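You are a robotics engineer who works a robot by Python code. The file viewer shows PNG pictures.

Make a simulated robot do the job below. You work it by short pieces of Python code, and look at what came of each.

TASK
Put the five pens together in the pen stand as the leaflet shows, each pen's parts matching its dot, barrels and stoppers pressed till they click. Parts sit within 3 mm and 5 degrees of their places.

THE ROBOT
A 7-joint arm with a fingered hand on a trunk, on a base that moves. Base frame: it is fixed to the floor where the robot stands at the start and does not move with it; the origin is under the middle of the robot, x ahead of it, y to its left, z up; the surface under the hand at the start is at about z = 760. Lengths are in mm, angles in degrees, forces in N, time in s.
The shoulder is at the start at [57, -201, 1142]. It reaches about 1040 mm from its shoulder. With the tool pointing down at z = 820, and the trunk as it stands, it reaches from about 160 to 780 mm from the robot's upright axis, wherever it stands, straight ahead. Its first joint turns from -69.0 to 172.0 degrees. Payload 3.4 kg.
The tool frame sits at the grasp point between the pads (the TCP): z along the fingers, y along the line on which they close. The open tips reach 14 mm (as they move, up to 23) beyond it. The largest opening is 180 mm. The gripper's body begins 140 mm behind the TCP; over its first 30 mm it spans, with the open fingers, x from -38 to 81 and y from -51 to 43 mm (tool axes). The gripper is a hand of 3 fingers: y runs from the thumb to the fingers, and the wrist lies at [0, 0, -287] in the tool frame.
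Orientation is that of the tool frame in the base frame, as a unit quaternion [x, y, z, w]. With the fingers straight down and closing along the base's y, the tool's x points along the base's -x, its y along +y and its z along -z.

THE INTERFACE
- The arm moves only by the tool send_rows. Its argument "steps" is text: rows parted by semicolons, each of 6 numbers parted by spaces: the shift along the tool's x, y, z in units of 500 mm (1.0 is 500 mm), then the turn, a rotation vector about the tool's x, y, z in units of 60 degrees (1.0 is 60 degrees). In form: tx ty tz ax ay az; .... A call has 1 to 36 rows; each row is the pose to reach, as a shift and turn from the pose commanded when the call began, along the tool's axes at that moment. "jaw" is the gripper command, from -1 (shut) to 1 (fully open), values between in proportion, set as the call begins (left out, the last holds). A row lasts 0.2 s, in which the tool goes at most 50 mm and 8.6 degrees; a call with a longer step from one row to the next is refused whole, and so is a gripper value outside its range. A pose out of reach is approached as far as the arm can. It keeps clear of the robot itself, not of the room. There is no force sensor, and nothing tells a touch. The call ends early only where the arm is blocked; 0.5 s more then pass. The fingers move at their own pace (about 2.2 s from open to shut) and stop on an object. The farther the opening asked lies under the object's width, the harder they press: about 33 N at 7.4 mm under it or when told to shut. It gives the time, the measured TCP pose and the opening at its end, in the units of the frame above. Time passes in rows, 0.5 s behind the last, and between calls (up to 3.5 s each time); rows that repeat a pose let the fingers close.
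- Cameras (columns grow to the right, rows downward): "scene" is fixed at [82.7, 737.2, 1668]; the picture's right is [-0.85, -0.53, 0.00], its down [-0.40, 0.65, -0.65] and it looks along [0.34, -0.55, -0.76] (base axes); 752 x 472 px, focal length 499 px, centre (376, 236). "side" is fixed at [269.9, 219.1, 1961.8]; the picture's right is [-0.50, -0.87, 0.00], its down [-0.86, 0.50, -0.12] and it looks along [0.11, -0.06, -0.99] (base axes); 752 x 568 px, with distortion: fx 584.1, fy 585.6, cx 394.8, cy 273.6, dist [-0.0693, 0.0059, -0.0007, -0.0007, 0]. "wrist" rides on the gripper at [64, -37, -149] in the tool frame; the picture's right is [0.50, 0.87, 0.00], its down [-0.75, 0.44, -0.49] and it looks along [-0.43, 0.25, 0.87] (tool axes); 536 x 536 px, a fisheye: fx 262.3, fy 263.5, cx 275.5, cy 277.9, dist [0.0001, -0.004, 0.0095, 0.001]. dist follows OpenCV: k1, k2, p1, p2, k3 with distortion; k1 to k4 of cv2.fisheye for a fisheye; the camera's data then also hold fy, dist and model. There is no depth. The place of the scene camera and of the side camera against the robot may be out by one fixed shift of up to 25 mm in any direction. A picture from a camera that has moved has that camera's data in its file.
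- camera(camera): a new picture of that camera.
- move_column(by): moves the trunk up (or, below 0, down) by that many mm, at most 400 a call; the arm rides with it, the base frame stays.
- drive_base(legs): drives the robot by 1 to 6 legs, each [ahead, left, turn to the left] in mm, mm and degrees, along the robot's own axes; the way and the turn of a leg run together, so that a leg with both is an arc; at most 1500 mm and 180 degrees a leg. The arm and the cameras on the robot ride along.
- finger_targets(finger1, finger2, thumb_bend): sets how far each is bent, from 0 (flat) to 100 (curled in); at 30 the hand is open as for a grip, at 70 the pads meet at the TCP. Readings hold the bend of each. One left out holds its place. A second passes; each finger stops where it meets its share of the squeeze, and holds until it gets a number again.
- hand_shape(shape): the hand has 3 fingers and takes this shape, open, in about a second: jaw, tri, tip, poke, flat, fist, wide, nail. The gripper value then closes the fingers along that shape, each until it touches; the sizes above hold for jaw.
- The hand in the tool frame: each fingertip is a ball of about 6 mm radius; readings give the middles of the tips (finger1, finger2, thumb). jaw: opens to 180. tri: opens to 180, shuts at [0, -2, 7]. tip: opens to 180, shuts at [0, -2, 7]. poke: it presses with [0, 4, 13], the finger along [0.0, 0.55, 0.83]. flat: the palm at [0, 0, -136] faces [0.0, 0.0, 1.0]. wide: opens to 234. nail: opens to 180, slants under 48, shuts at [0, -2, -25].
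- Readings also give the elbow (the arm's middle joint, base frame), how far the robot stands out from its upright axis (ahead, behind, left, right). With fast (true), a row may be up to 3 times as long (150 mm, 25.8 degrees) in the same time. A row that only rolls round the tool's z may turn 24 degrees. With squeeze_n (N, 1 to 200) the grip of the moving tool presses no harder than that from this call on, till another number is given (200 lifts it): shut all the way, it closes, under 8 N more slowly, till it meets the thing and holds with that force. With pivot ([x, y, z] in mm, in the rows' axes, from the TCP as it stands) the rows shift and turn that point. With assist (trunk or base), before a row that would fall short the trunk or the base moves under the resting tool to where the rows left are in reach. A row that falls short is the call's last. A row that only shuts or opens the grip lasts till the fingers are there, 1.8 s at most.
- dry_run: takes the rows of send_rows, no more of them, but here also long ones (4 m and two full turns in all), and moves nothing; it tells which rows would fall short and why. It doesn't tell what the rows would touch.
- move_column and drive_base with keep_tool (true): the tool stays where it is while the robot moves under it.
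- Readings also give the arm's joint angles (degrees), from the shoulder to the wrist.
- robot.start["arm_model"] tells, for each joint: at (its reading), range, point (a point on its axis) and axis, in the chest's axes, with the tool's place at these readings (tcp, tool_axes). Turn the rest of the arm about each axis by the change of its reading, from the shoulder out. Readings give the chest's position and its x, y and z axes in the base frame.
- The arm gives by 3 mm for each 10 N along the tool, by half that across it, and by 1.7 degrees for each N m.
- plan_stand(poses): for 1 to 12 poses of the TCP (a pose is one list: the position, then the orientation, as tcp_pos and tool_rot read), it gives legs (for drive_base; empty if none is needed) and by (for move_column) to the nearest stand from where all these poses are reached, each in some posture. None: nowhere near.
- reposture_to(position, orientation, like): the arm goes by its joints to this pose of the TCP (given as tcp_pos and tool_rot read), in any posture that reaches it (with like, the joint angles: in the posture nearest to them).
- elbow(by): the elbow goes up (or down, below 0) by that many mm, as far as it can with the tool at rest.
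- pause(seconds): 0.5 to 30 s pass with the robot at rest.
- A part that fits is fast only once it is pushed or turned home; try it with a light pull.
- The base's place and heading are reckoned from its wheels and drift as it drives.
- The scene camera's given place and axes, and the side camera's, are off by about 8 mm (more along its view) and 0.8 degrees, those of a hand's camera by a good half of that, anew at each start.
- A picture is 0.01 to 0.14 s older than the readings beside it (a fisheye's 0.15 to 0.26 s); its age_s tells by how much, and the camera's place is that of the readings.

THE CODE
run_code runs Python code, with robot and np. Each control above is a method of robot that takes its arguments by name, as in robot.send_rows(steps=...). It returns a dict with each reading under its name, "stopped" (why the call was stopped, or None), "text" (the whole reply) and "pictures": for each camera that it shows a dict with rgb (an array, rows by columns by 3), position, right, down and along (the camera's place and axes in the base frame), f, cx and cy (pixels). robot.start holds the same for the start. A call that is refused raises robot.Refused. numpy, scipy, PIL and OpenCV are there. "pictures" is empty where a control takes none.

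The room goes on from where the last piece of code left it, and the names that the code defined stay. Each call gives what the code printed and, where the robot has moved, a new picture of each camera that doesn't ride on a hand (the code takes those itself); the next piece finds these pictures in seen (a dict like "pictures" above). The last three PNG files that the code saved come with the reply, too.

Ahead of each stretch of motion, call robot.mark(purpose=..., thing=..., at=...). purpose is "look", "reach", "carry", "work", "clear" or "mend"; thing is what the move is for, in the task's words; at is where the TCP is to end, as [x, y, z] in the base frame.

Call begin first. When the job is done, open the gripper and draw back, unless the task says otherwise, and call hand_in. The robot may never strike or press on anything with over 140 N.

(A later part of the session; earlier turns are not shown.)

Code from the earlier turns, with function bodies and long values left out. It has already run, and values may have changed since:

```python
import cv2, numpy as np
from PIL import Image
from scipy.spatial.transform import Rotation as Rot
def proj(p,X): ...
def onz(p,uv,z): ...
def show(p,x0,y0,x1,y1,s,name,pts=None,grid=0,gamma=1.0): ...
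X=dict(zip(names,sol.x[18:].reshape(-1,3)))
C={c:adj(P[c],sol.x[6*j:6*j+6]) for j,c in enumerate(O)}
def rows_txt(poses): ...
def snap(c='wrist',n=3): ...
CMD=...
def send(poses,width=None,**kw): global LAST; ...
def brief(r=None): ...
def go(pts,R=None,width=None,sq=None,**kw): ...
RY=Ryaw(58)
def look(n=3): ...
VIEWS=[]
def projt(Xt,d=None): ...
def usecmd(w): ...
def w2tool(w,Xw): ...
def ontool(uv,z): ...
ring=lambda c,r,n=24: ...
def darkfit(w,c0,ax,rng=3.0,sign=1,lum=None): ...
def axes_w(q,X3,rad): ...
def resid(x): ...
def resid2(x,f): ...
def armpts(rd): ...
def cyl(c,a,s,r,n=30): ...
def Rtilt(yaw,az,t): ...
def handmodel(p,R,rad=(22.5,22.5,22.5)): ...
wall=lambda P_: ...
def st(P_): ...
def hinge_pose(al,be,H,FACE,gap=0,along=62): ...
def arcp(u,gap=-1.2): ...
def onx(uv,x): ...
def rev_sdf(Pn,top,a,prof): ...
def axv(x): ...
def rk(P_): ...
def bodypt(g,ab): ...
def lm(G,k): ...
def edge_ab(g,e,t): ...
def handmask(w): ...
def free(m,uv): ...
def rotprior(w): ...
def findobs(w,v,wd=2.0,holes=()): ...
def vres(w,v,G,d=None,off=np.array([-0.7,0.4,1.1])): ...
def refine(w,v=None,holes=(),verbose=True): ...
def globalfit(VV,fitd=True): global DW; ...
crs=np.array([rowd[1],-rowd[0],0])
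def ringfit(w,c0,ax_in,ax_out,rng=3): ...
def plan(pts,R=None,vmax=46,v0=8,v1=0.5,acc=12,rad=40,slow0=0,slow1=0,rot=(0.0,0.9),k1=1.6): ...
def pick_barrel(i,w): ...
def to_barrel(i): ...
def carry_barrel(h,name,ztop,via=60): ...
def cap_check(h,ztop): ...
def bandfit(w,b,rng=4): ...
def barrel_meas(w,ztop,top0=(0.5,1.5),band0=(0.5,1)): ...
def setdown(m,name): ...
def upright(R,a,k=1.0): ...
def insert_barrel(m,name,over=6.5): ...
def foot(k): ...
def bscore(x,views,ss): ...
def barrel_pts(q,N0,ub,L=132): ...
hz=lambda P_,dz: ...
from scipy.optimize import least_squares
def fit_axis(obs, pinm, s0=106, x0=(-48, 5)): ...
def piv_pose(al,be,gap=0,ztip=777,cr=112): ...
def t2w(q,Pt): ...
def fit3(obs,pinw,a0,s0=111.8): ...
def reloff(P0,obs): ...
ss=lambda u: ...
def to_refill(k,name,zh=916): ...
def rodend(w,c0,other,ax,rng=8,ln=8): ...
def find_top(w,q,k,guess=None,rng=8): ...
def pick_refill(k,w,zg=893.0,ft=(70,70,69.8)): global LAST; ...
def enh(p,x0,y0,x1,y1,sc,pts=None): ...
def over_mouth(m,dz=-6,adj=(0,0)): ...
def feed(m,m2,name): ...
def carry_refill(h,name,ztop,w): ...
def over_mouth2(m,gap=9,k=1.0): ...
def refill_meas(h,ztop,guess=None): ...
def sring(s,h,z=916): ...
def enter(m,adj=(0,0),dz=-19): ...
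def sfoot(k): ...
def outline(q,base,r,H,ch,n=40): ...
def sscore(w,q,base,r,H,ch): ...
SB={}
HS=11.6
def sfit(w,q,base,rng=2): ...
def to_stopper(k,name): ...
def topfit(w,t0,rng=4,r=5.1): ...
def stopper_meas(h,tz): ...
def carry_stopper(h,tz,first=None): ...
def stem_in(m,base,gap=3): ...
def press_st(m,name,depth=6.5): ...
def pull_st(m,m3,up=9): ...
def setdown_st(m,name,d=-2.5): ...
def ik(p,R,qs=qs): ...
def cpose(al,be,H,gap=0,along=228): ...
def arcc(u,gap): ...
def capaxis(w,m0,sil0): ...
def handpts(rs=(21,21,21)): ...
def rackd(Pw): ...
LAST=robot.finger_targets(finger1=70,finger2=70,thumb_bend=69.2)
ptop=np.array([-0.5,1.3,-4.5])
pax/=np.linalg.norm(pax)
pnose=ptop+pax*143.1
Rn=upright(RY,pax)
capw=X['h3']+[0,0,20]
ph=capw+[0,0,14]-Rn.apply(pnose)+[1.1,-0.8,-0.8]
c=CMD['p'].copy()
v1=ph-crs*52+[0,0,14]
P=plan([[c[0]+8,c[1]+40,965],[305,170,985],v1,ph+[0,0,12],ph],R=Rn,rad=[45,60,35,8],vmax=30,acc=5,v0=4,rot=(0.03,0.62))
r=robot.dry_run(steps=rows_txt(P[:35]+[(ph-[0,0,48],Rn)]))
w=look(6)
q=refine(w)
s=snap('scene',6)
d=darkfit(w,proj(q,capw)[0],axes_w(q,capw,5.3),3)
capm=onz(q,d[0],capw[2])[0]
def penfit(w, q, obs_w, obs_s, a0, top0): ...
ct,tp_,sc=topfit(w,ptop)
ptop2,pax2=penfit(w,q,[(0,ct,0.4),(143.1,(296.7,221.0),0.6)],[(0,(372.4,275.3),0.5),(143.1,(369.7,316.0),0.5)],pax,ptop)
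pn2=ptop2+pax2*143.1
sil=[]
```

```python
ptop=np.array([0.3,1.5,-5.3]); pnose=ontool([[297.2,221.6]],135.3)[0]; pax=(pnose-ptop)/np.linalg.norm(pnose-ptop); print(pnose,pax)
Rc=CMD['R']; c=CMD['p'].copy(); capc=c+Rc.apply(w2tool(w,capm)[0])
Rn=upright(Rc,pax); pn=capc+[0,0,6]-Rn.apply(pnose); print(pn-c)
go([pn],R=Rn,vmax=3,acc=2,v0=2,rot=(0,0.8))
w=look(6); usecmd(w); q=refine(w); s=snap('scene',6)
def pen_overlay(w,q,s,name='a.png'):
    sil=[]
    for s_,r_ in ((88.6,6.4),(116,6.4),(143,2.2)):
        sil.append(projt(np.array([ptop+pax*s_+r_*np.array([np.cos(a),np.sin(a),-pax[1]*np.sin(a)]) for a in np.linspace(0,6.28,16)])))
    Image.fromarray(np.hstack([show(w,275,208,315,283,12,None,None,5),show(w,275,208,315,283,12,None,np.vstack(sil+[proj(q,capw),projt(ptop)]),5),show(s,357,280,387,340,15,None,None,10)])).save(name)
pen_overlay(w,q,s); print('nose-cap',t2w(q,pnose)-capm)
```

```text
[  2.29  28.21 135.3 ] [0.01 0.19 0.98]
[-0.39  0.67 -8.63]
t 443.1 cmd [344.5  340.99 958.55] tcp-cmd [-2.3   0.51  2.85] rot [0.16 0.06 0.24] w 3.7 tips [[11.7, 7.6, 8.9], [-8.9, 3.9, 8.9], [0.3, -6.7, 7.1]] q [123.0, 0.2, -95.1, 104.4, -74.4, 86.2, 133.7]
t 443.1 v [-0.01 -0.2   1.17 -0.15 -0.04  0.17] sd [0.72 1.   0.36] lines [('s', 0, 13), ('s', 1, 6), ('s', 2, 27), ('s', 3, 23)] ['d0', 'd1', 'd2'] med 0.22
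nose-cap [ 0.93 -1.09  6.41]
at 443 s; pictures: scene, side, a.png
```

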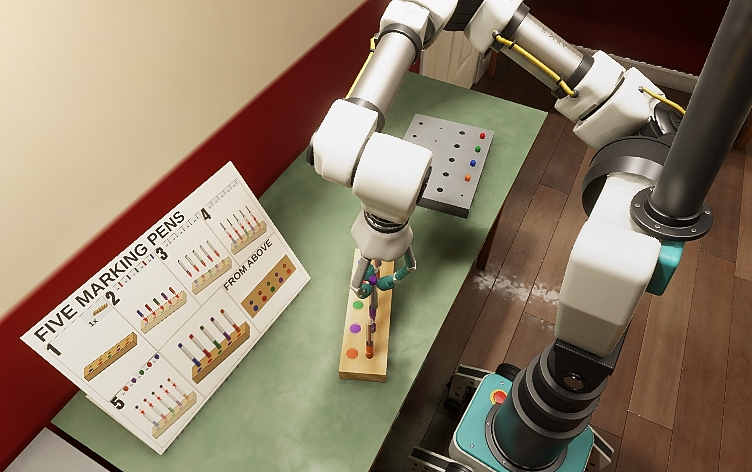

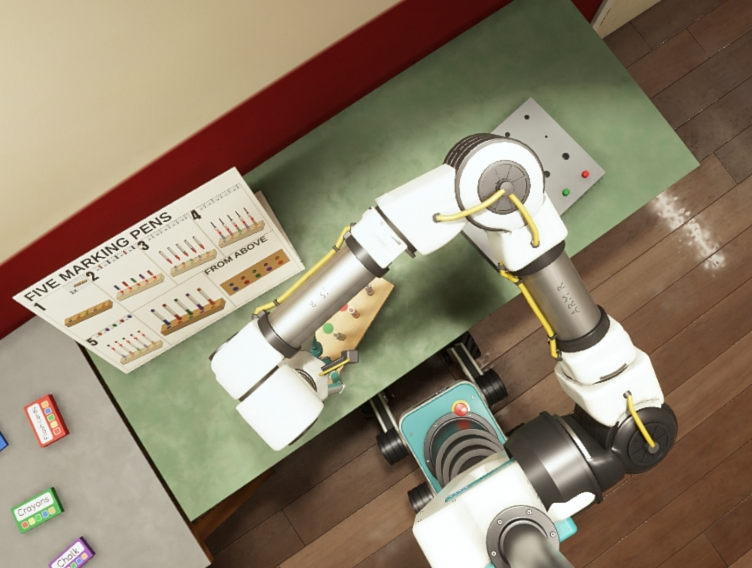

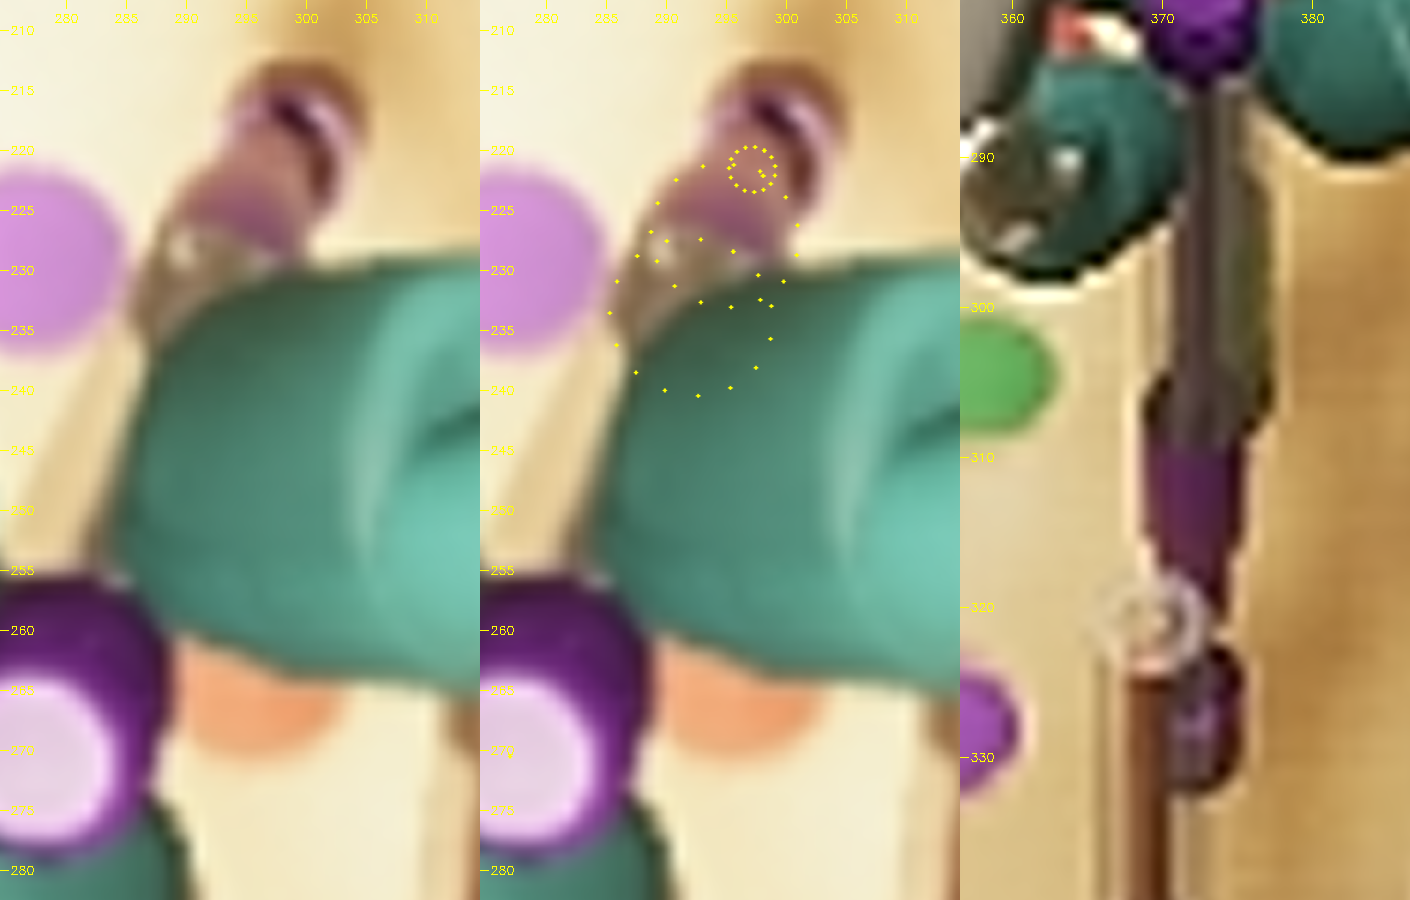

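```python
c=CMD['p'].copy()
go([c+[-0.5,0.6,-8],c+[-0.6,0.9,-32.5]],rad=3,vmax=6,acc=2,v0=3)
w=look(6); usecmd(w); q=refine(w); s=snap('scene',6)
pen_overlay(w,q,s); ct,tp_,sc=topfit(w,ptop); print(tp_,'top world',t2w(q,tp_)-X['h3'],'nose',t2w(q,pnose)-X['h3'])
```

```text
t 444.9 cmd [343.9  341.89 926.05] tcp-cmd [-2.2  -1.29  2.05] rot [ 0.03 -0.16  0.14] w 3.7 tips [[11.7, 7.6, 8.9], [-8.9, 3.9, 8.9], [0.3, -6.7, 7.1]] q [120.8, -0.8, -97.6, 105.5, -77.2, 83.9, 135.4]
t 444.9 v [-0.95  0.44  1.8  -0.07 -0.07  0.18] sd [0.66 0.6  0.31] lines [('s', 0, 13), ('s', 1, 8), ('s', 2, 28), ('s', 3, 22)] ['d0', 'd1', 'd2'] med 0.22
[ 0.33  1.72 -5.3 ] top world [ -1.56   0.62 137.73] nose [-1.18  0.36 -5.36]
at 445 s; pictures: scene, side, a.png
```

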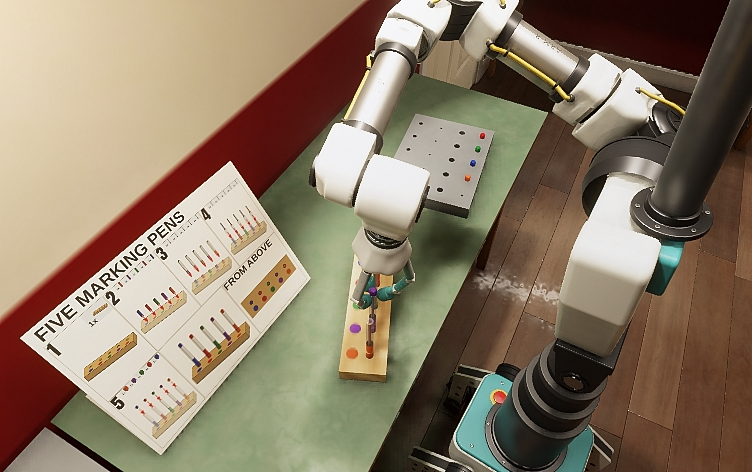

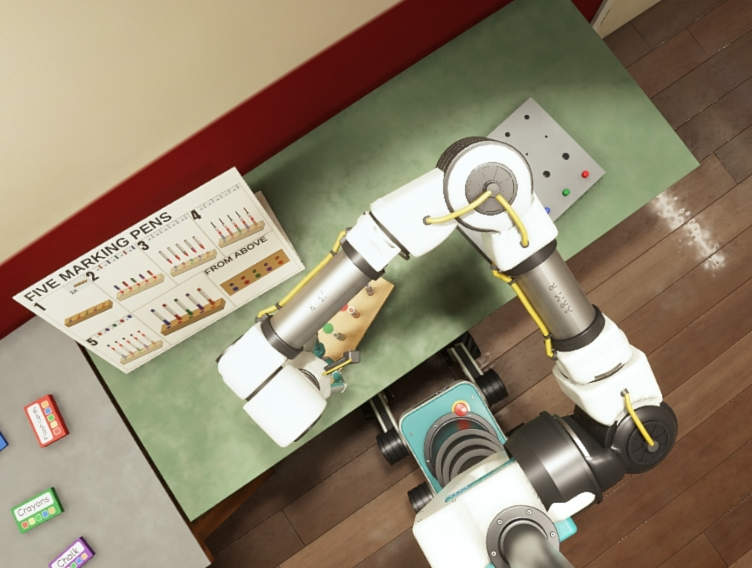

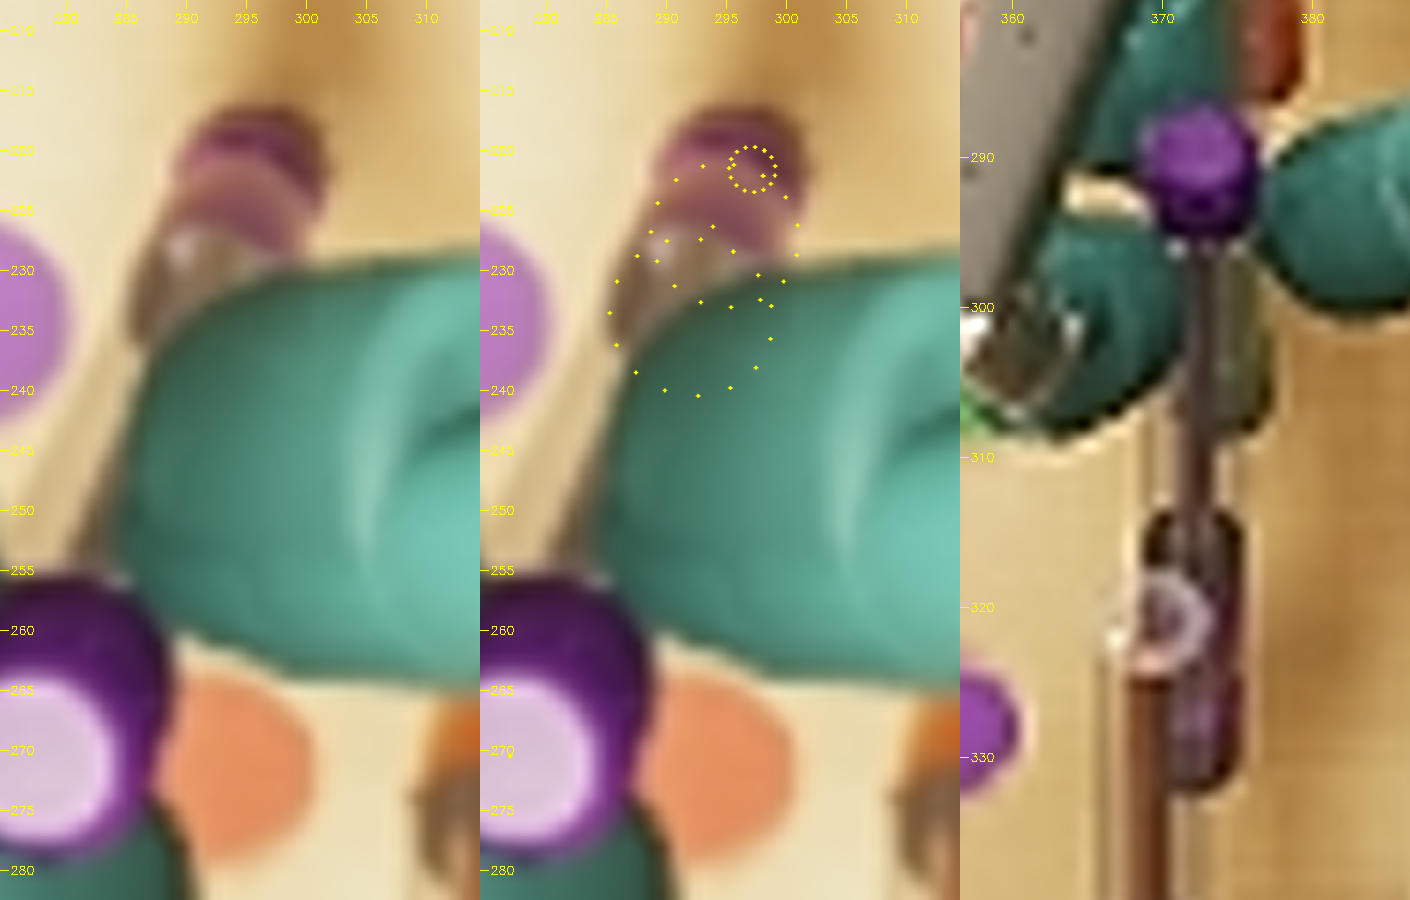

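```python
c=CMD['p'].copy(); Rc=CMD['R']; e=X['h3']+[1.1,-0.8,0]; e[2]=930.6
robot.mark(purpose='mend',thing='purple stopper',at=e.tolist())
send([(c+[0,0,-1.5],Rc),(c+[0,0,-2],Rc)],width=28); brief()
assert LAST['grip_width']>20
send([(c+(e-c)*u_+[0,0,-2*(1-u_)],Rot.from_rotvec((RY*Rc.inv()).as_rotvec()*u_)*Rc) for u_ in (0.15,0.45,0.78,0.97,1.0)]); brief()
w=look(6); usecmd(w); q=refine(w); s=snap('scene',6)
t=w2tool(w,X['h3']+[0,0,133.6])[0]; ct,tp_,sc=topfit(w,t); print('nominal',t,'top',tp_,sc)
Image.fromarray(np.hstack([show(w,245,195,305,290,9,None,[ct],10),show(s,352,276,392,333,15,None,None,10)])).save('a.png')
```

```text
t 445.9 cmd [343.9  341.89 924.05] tcp-cmd [-2.6  -1.39  2.15] rot [0.15 0.06 0.39] w 23.3 tips [[19.2, 10.9, 7.5], [-17.1, 10.2, 7.7], [-0.2, -18.0, 7.5]] q [120.6, -0.8, -97.8, 105.6, -77.5, 83.7, 135.6]
t 447.4 cmd [343.11 341.88 930.6 ] tcp-cmd [-2.81 -0.38  2.1 ] rot [-0.2  -0.11  0.05] w 27.3 tips [[18.3, 10.4, 6.8], [-18.1, 10.3, 6.9], [0.3, -21.4, 7.4]] q [115.9, 5.1, -95.7, 103.8, -73.0, 82.2, 128.4]
t 447.4 v [-0.32  2.06  0.89 -0.78 -0.7   0.42] sd [1.18 1.32 0.4 ] lines [('s', 0, 14), ('s', 1, 4), ('s', 2, 28), ('s', 3, 24)] ['d0', 'd1', 'd2'] med 0.23
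nominal [0.4  2.22 1.9 ] top [-0.68  1.41  1.9 ] 6.684704639032877
at 447 s; pictures: scene, side, a.png
```

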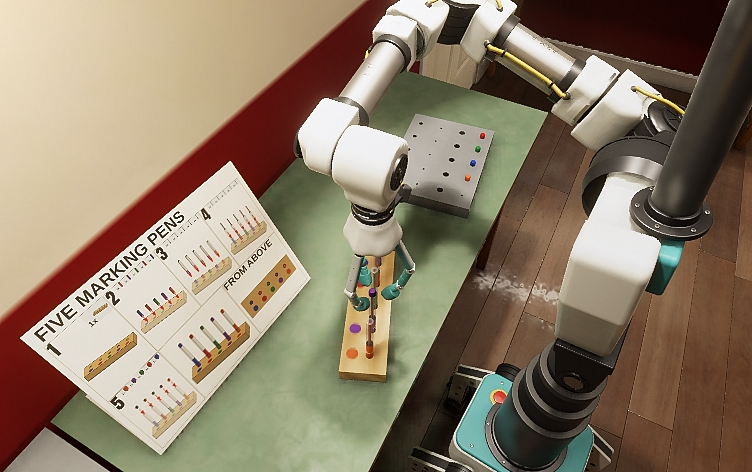

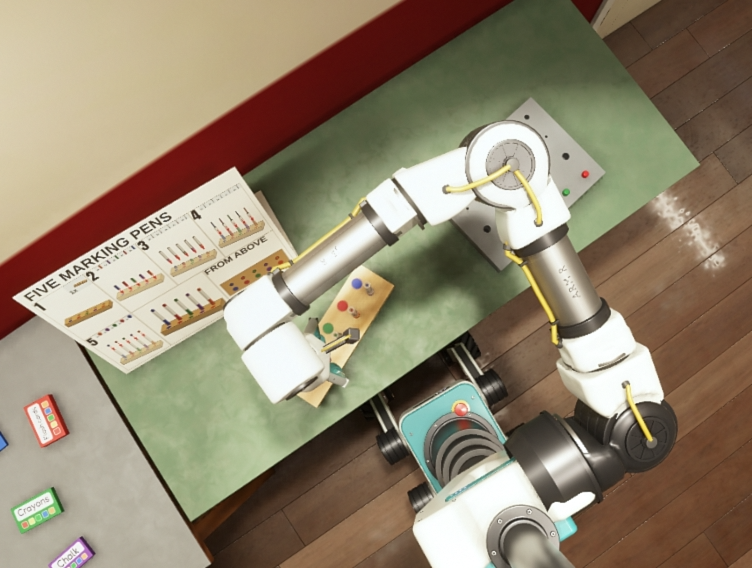

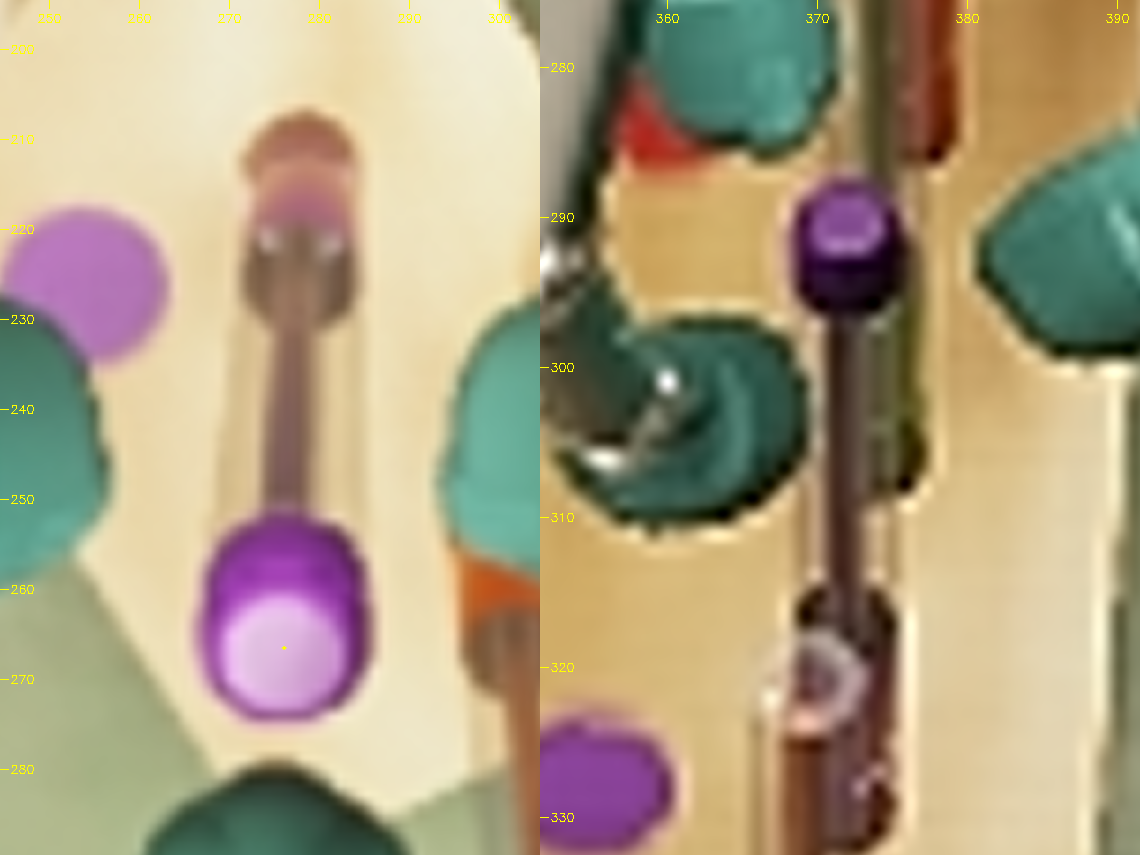

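```python
LAST=robot.finger_targets(finger1=70,finger2=70,thumb_bend=68.6); brief(); print(LAST['bend'])
m=stopper_meas(3,1.9); m['zs']=929.4
assert np.linalg.norm(m['top'][:2])<2.6
m3=press_st(m,'purple barrel and stopper',7.0)
m4=pull_st(m,m3)
```

```text
t 448.8 cmd [343.11 341.88 930.6 ] tcp-cmd [-2.81 -0.08  2.  ] rot [-0.1  -0.06  0.15] w 4.7 tips [[10.0, 5.6, 7.9], [-9.2, 5.2, 8.0], [-0.1, -11.8, 7.1]] q [115.9, 5.2, -95.7, 103.7, -73.0, 82.2, 128.3]
[68.0, 68.0, 67.0]
t 448.8 v [-1.73  0.97 -0.1  -0.16 -0.26  0.22] sd [0.85 0.65 0.43] lines [('s', 0, 13), ('s', 2, 30), ('s', 3, 23)] ['d0', 'd1', 'd2'] med 0.22
top [-0.08 -0.3   1.9 ] 7.1 nominal [-0.33  0.02 14.34] mouth [ 2.19  0.55 14.34] 2.2 band [-0.38  0.35 91.34] 1.37
t 450.0 cmd [343.11 341.88 922.4 ] tcp-cmd [-2.71 -0.48  6.7 ] rot [-0.1  -0.06  0.15] w 4.0 tips [[9.0, 6.2, 8.3], [-8.0, 6.1, 8.3], [-0.2, -10.9, 6.6]] q [115.5, 5.1, -96.0, 103.7, -73.5, 81.8, 128.3]
t 450.0 v [-2.07  1.2   4.67 -0.1  -0.27  0.19] sd [0.75 0.66 0.41] lines [('s', 0, 13), ('s', 2, 30), ('s', 3, 23)] ['d0', 'd1', 'd2'] med 0.22
top [-0.78  0.79  1.9 ] 6.4 nominal [-0.14 -0.46 11.  ] mouth [-0.32 -4.08 11.  ] 2.9 band [ 0.19 -0.32 88.  ] 1.36
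v [-2.07  1.2   4.67 -0.1  -0.27  0.19]
t 451.4 cmd [343.11 341.88 938.4 ] tcp-cmd [-2.21 -1.28  1.3 ] rot [-0.1  -0.06  0.05] w 4.5 tips [[10.6, 5.6, 8.6], [-8.7, 6.0, 8.9], [-0.2, -10.9, 6.6]] q [116.3, 5.3, -95.1, 103.5, -72.4, 82.7, 128.1]
t 451.4 v [-1.14  0.57 -2.27 -0.16 -0.15  0.21] sd [0.7  0.66 0.41] lines [('s', 0, 14), ('s', 2, 30), ('s', 3, 24)] ['d0', 'd1', 'd2'] med 0.22
top [-0.38  0.79  1.9 ] 6.8 nominal [-0.54  0.46 19.97] mouth [-0.37  1.71 19.97] 2.9 band [-2.86  1.58 96.97] 1.41
v [-1.14  0.57 -2.27 -0.16 -0.15  0.21]
at 451 s; pictures: scene, side, a.png, b.png
```

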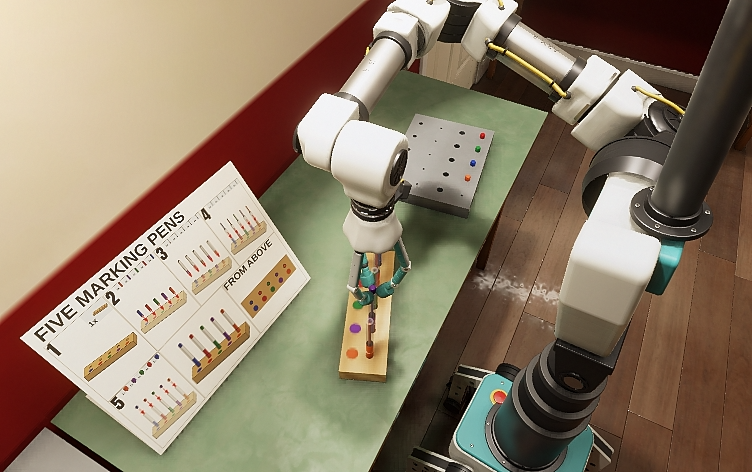

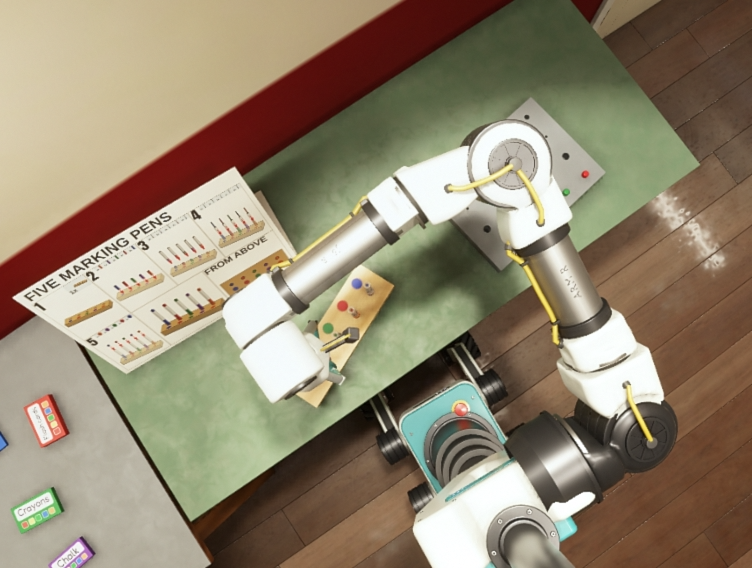

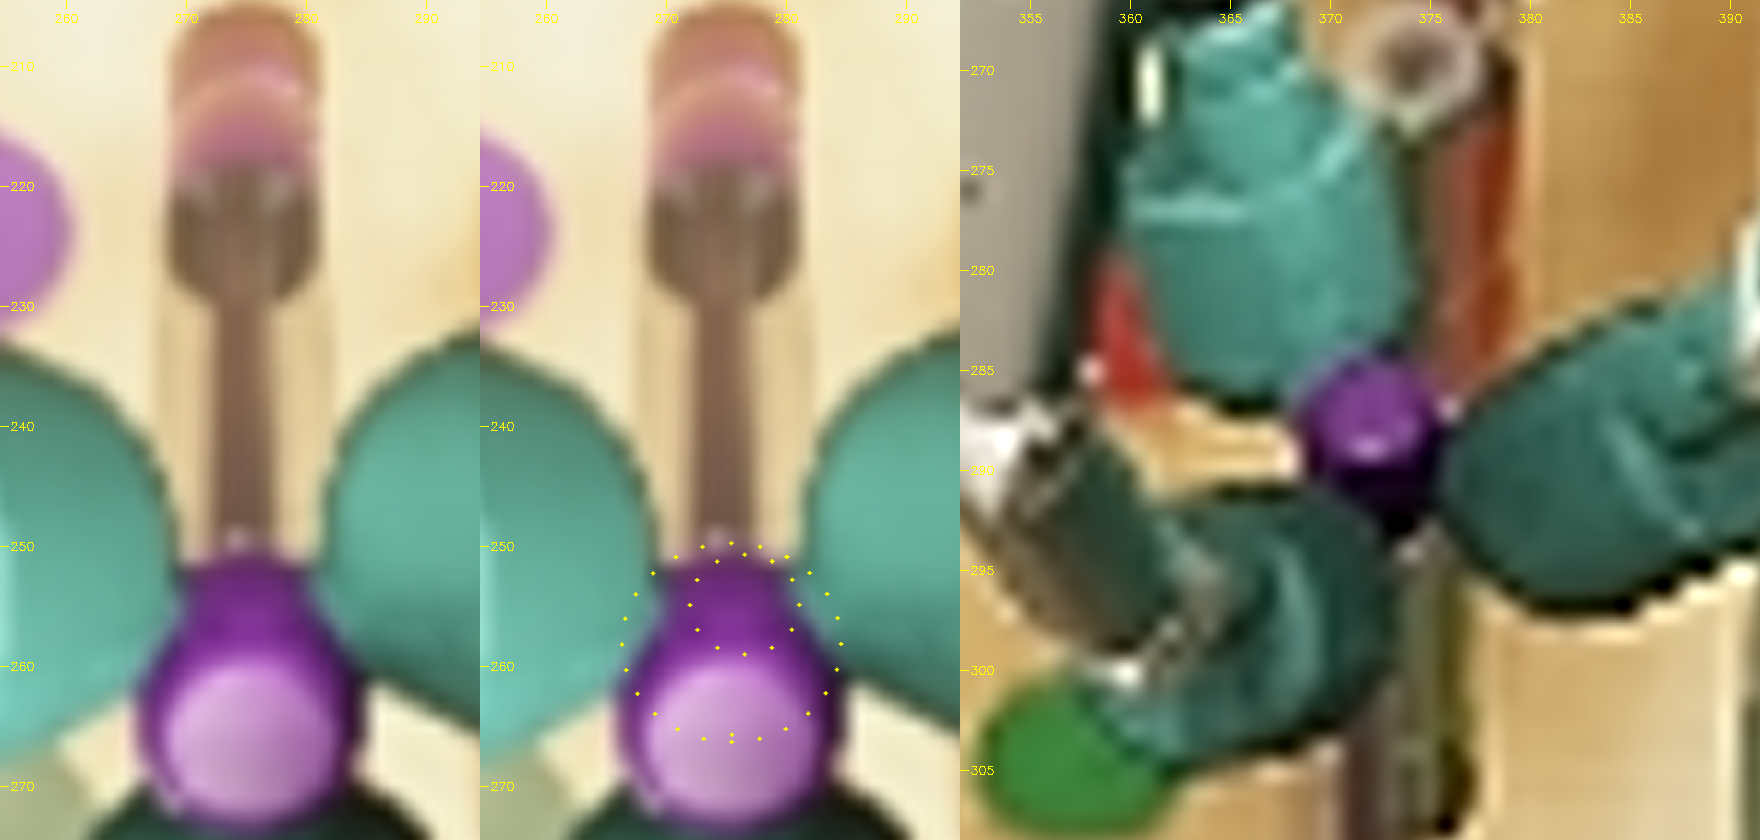

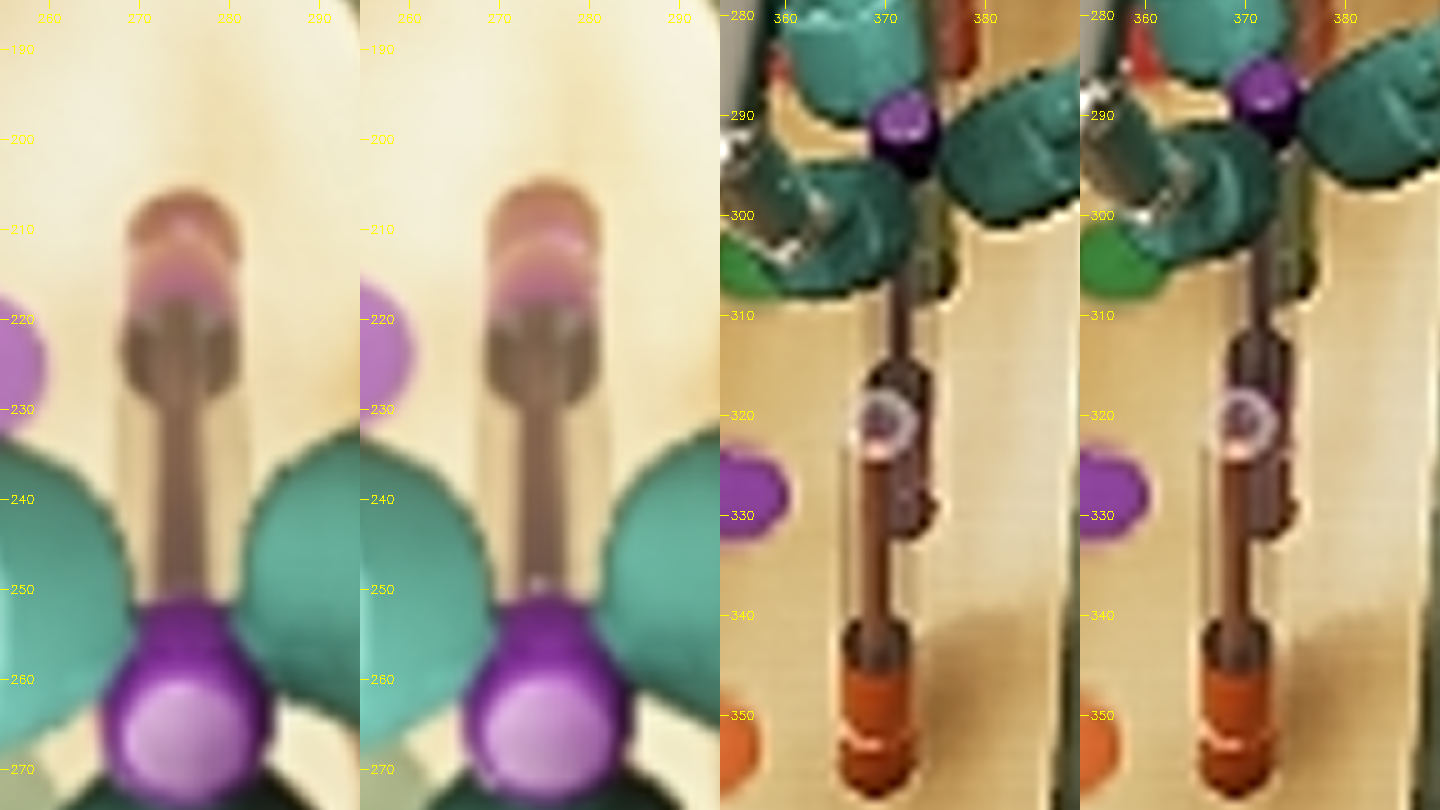

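```python
va=[v for v in VIEWS if abs(v['rd']['t']-374.6)<0.05][0]; vb=[v for v in VIEWS if abs(v['rd']['t']-376.0)<0.05][0]
def stretch(im):
    im=im.astype(np.float32); lo=np.percentile(im,2,axis=(0,1)); hi=np.percentile(im,98,axis=(0,1)); return np.clip((im-lo)/(hi-lo)*255,0,255).astype(np.uint8)
top=np.hstack([stretch(show(v,264,200,286,230,20,None)) for v in (va,vb,m3['w'],m4['w'])])
bot=np.hstack([show(s_,361,308,383,336,20,None,None,5,0.55) for s_ in (m['s'],m3['s'],m4['s'],snap('scene',12))])
Image.fromarray(np.vstack([top,bot])).save('a.png')
```

```text
at 451 s; pictures: a.png
```

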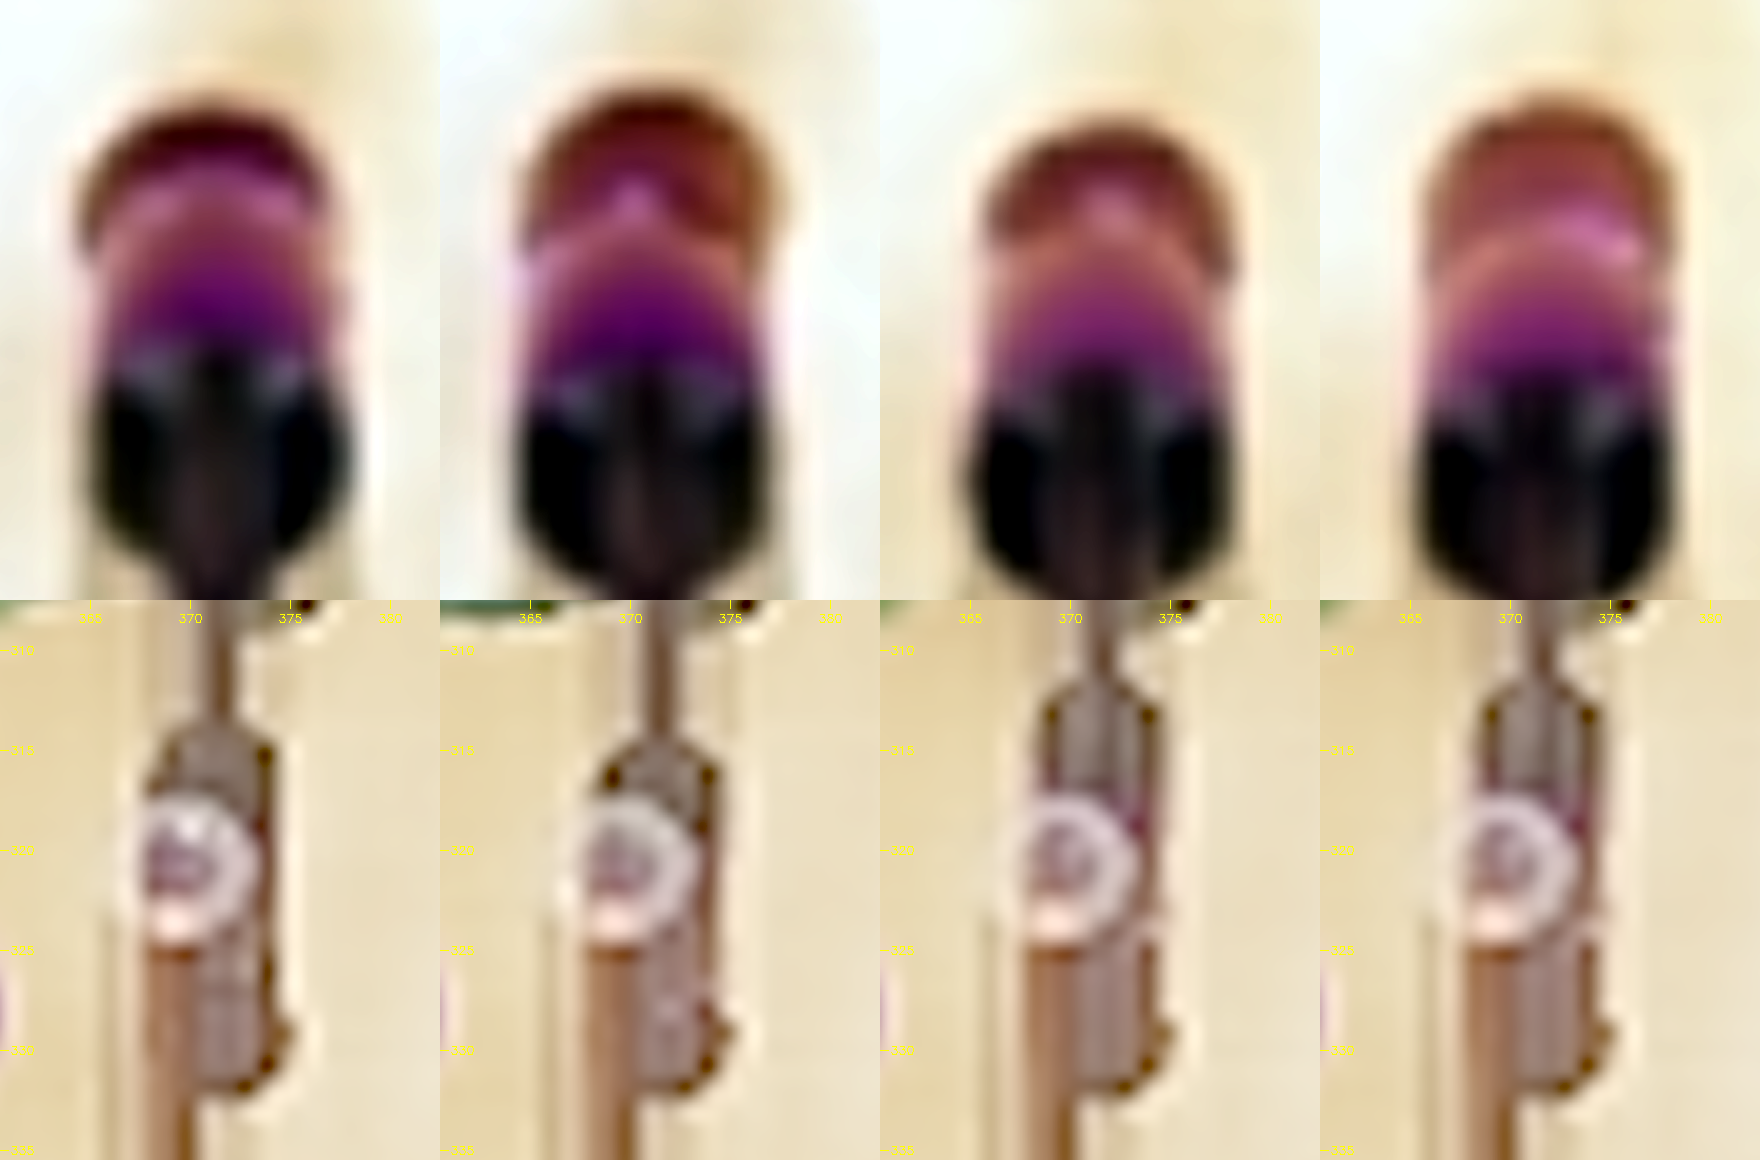

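```python
def setdown_st(m,name,d=-2.5):
    c=CMD['p'].copy(); zs=m['zs']
    send([(np.r_[c[:2],zs+x],CMD['R']) for x in (5,1,d+0.5,d)]); brief()
    robot.mark(purpose='clear',thing=name,at=[c[0],c[1],962])
    send([(np.r_[c[:2],zs+x],CMD['R']) for x in (d,d+0.7,d+1.5)],width=28); brief()
    assert LAST['grip_width']>22
setdown_st(m,'purple pen')
w=look(4); usecmd(w); q=refine(w); s=snap('scene',6)
t=w2tool(w,X['h3']+[0,0,132.6])[0]; ct,tp_,sc=topfit(w,t); print('nominal',t,'top',tp_,sc)
Image.fromarray(np.hstack([show(w,245,195,305,290,9,None,[ct],10),show(s,352,276,392,333,15,None,None,10)])).save('a.png')
```

```text
t 452.3 cmd [343.11 341.88 926.9 ] tcp-cmd [-3.11 -0.18  3.4 ] rot [-0.1  -0.06  0.15] w 4.4 tips [[10.6, 5.6, 8.6], [-8.7, 6.0, 8.9], [-0.2, -10.9, 6.6]] q [115.6, 5.1, -95.8, 103.8, -73.3, 82.0, 128.4]
t 453.6 cmd [343.11 341.88 928.4 ] tcp-cmd [-3.21 -0.48  1.8 ] rot [-0.1  -0.06  0.15] w 28.5 tips [[18.3, 10.8, 7.4], [-17.7, 10.2, 8.3], [-0.2, -21.7, 7.3]] q [115.6, 5.1, -95.8, 103.8, -73.3, 82.0, 128.4]
t 453.6 v [-0.89  0.19 -0.43 -0.18 -0.09  0.23] sd [0.7  0.59 0.3 ] lines [('s', 0, 13), ('s', 1, 5), ('s', 2, 28), ('s', 3, 25)] ['d0', 'd1', 'd2'] med 0.2
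nominal [-0.84  0.67  0.17] top [-1.47  0.24  0.17] 5.827184348292032
at 454 s; pictures: scene, side, a.png
```

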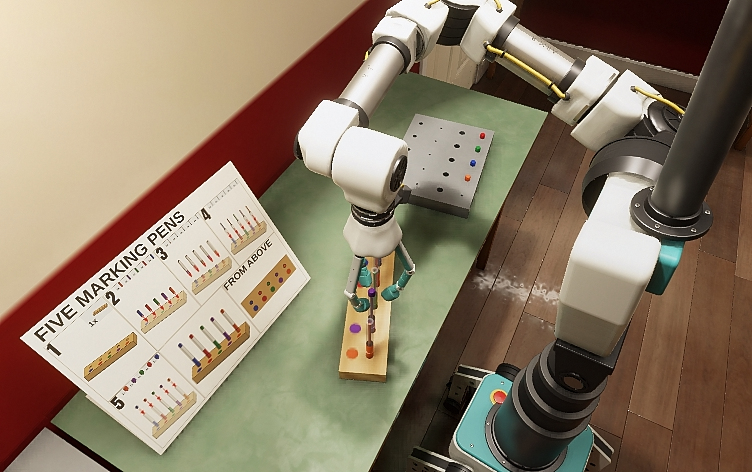

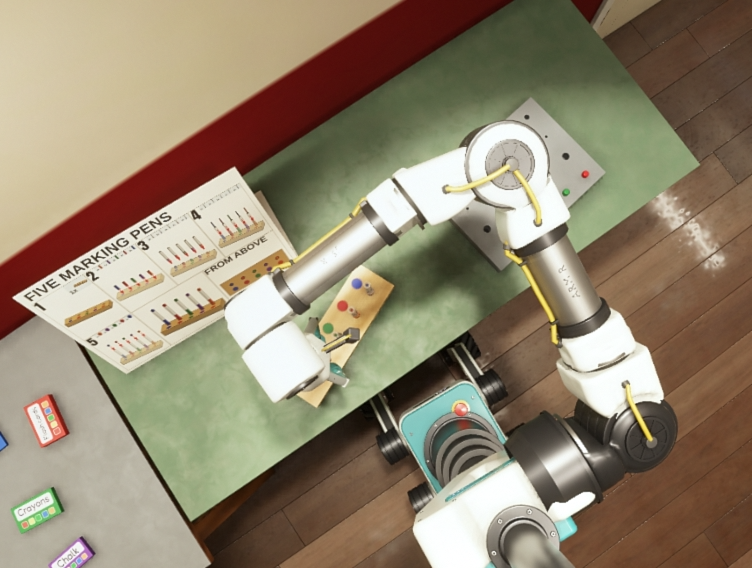

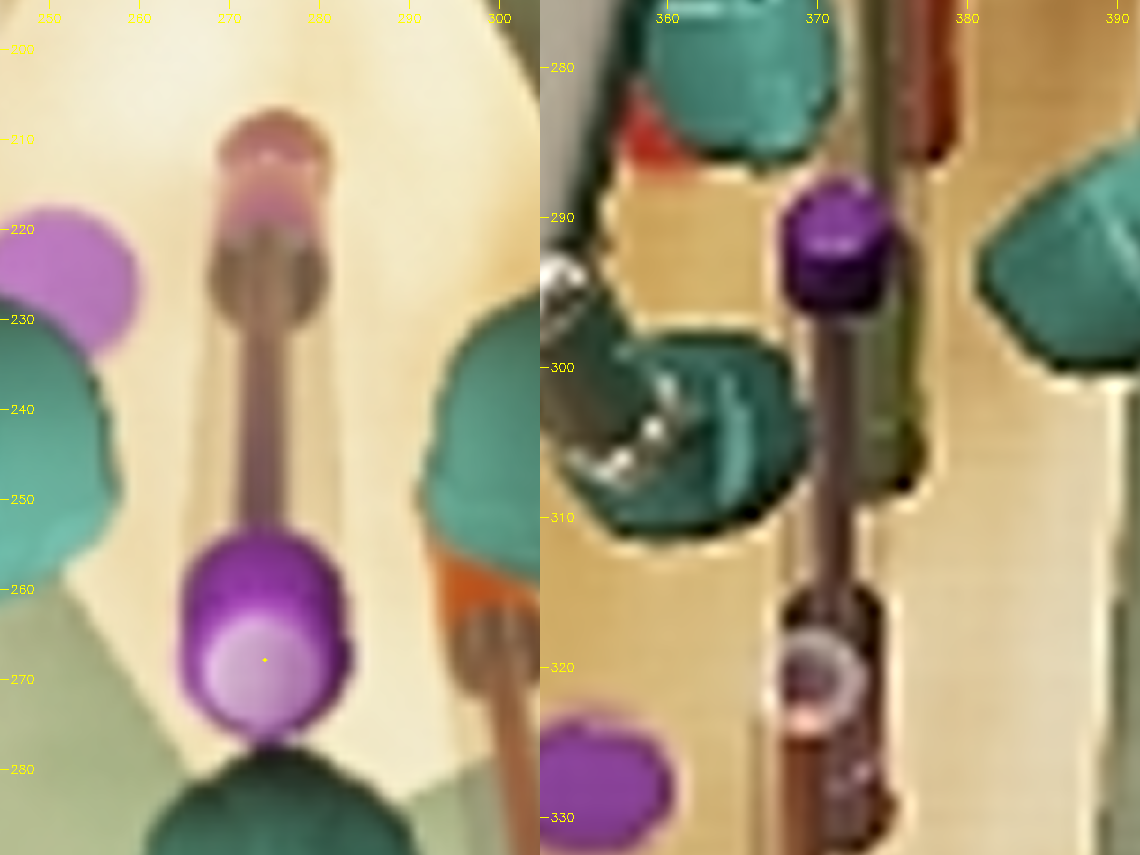

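```python
assert LAST['grip_width']>22
w,t=to_stopper(3,'orange stopper')
```

```text
t 457.3 cmd [ 366.68 -127.4   828.  ] tcp-cmd [-1.88 -0.8   1.2 ] rot [0.1  0.06 0.31] w 28.6 tips [[18.3, 10.8, 7.4], [-17.7, 10.2, 8.3], [-0.2, -21.7, 7.3]] q [104.1, 83.8, -100.4, 124.8, -91.8, 86.7, 72.8]
t 457.3 v [-1.87  0.09  1.87 -0.14 -0.14  0.3 ] sd [0.21 0.26 0.19] lines [('r', 1, 20), ('r', 2, 27), ('r', 3, 23)] ['rh0', 'rh1', 'rh2', 'rh4'] med 0.23
stopper [ 0.75 -0.05  0.  ] 7.0 [[-1.74 -0.55 36.61]]
t 458.6 cmd [ 368.23 -126.33  809.  ] tcp-cmd [-0.53 -1.87  2.9 ] rot [0.1  0.06 0.31] w 28.6 tips [[18.3, 10.8, 7.4], [-17.7, 10.2, 8.3], [-0.2, -21.7, 7.3]] q [102.0, 83.3, -101.4, 124.3, -93.6, 84.3, 73.0]
t 458.6 v [-1.5   0.23  1.71 -0.04  0.01  0.29] sd [0.17 0.22 0.16] lines [('r', 1, 20), ('r', 2, 27), ('r', 3, 23)] ['rh0', 'rh1', 'rh2', 'rh4'] med 0.21
stopper [0.72 0.08 0.  ] 7.7 [ 0.24 -0.04 17.58]
at 459 s; pictures: scene, side, a.png
```

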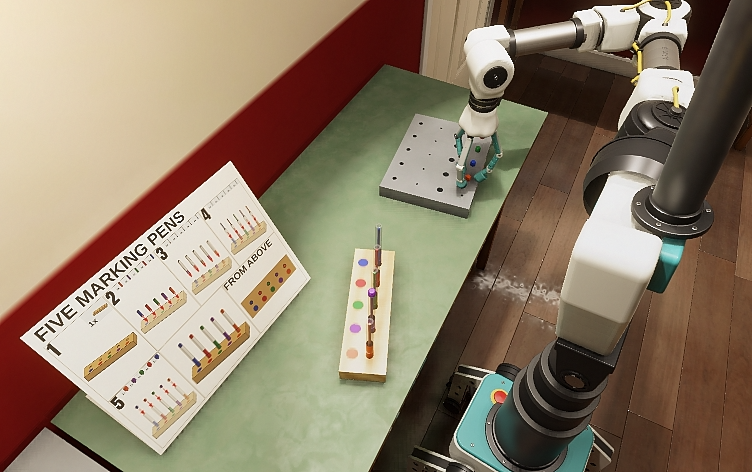

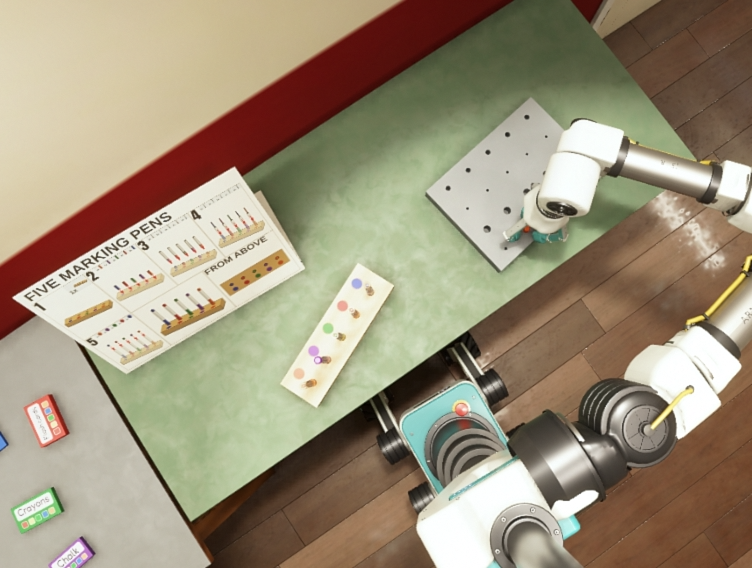

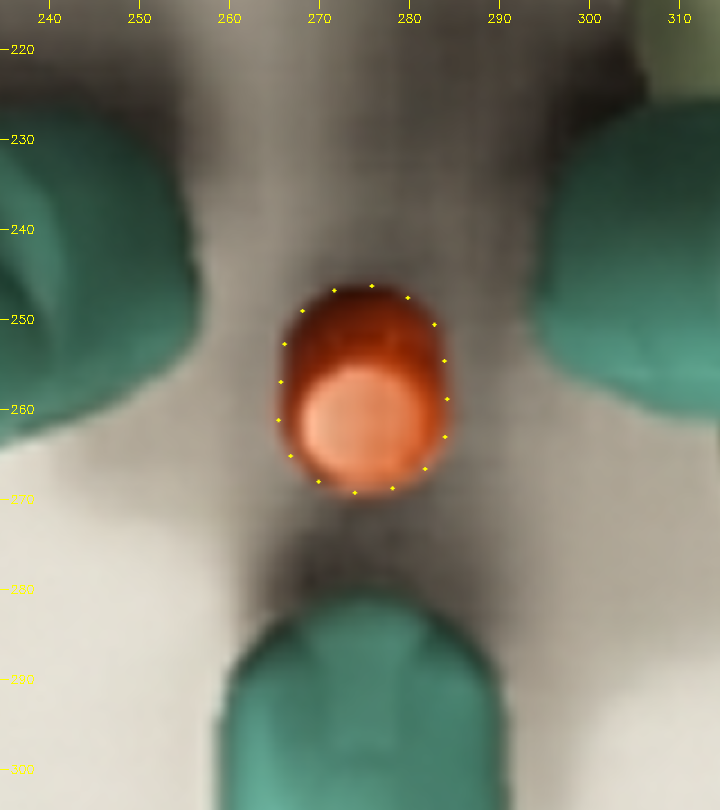

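```python
def grip_st(k):
    global LAST
    LAST=robot.finger_targets(finger1=70,finger2=70,thumb_bend=68.6); brief(); print(LAST['bend'])
    w=look(3); usecmd(w); q=refine(w); t=w2tool(w,SB[k])[0]; ct,tp_,sc=topfit(w,t-[0,0,HS]); print('base',t,'top',tp_,round(sc,1))
    show(w,235,215,315,305,9,'a.png',[ct],10); return t,tp_
t,tp_=grip_st(3)
```

```text
t 460.1 cmd [ 368.23 -126.33  809.  ] tcp-cmd [-0.63 -1.77  3.1 ] rot [0.1  0.06 0.31] w 4.7 tips [[9.5, 5.0, 8.9], [-9.5, 4.9, 8.9], [0.1, -11.4, 8.1]] q [102.0, 83.3, -101.4, 124.3, -93.6, 84.3, 73.0]
[67.0, 68.0, 68.0]
t 460.1 v [-1.37  0.25  0.67 -0.03 -0.02  0.31] sd [0.17 0.22 0.16] lines [('r', 1, 18), ('r', 2, 26), ('r', 3, 25)] ['rh0', 'rh1', 'rh2', 'rh4'] med 0.21
base [ 0.83  0.67 16.55] top [0.62 0.54 4.95] 5.9
at 460 s; pictures: scene, side, a.png
```

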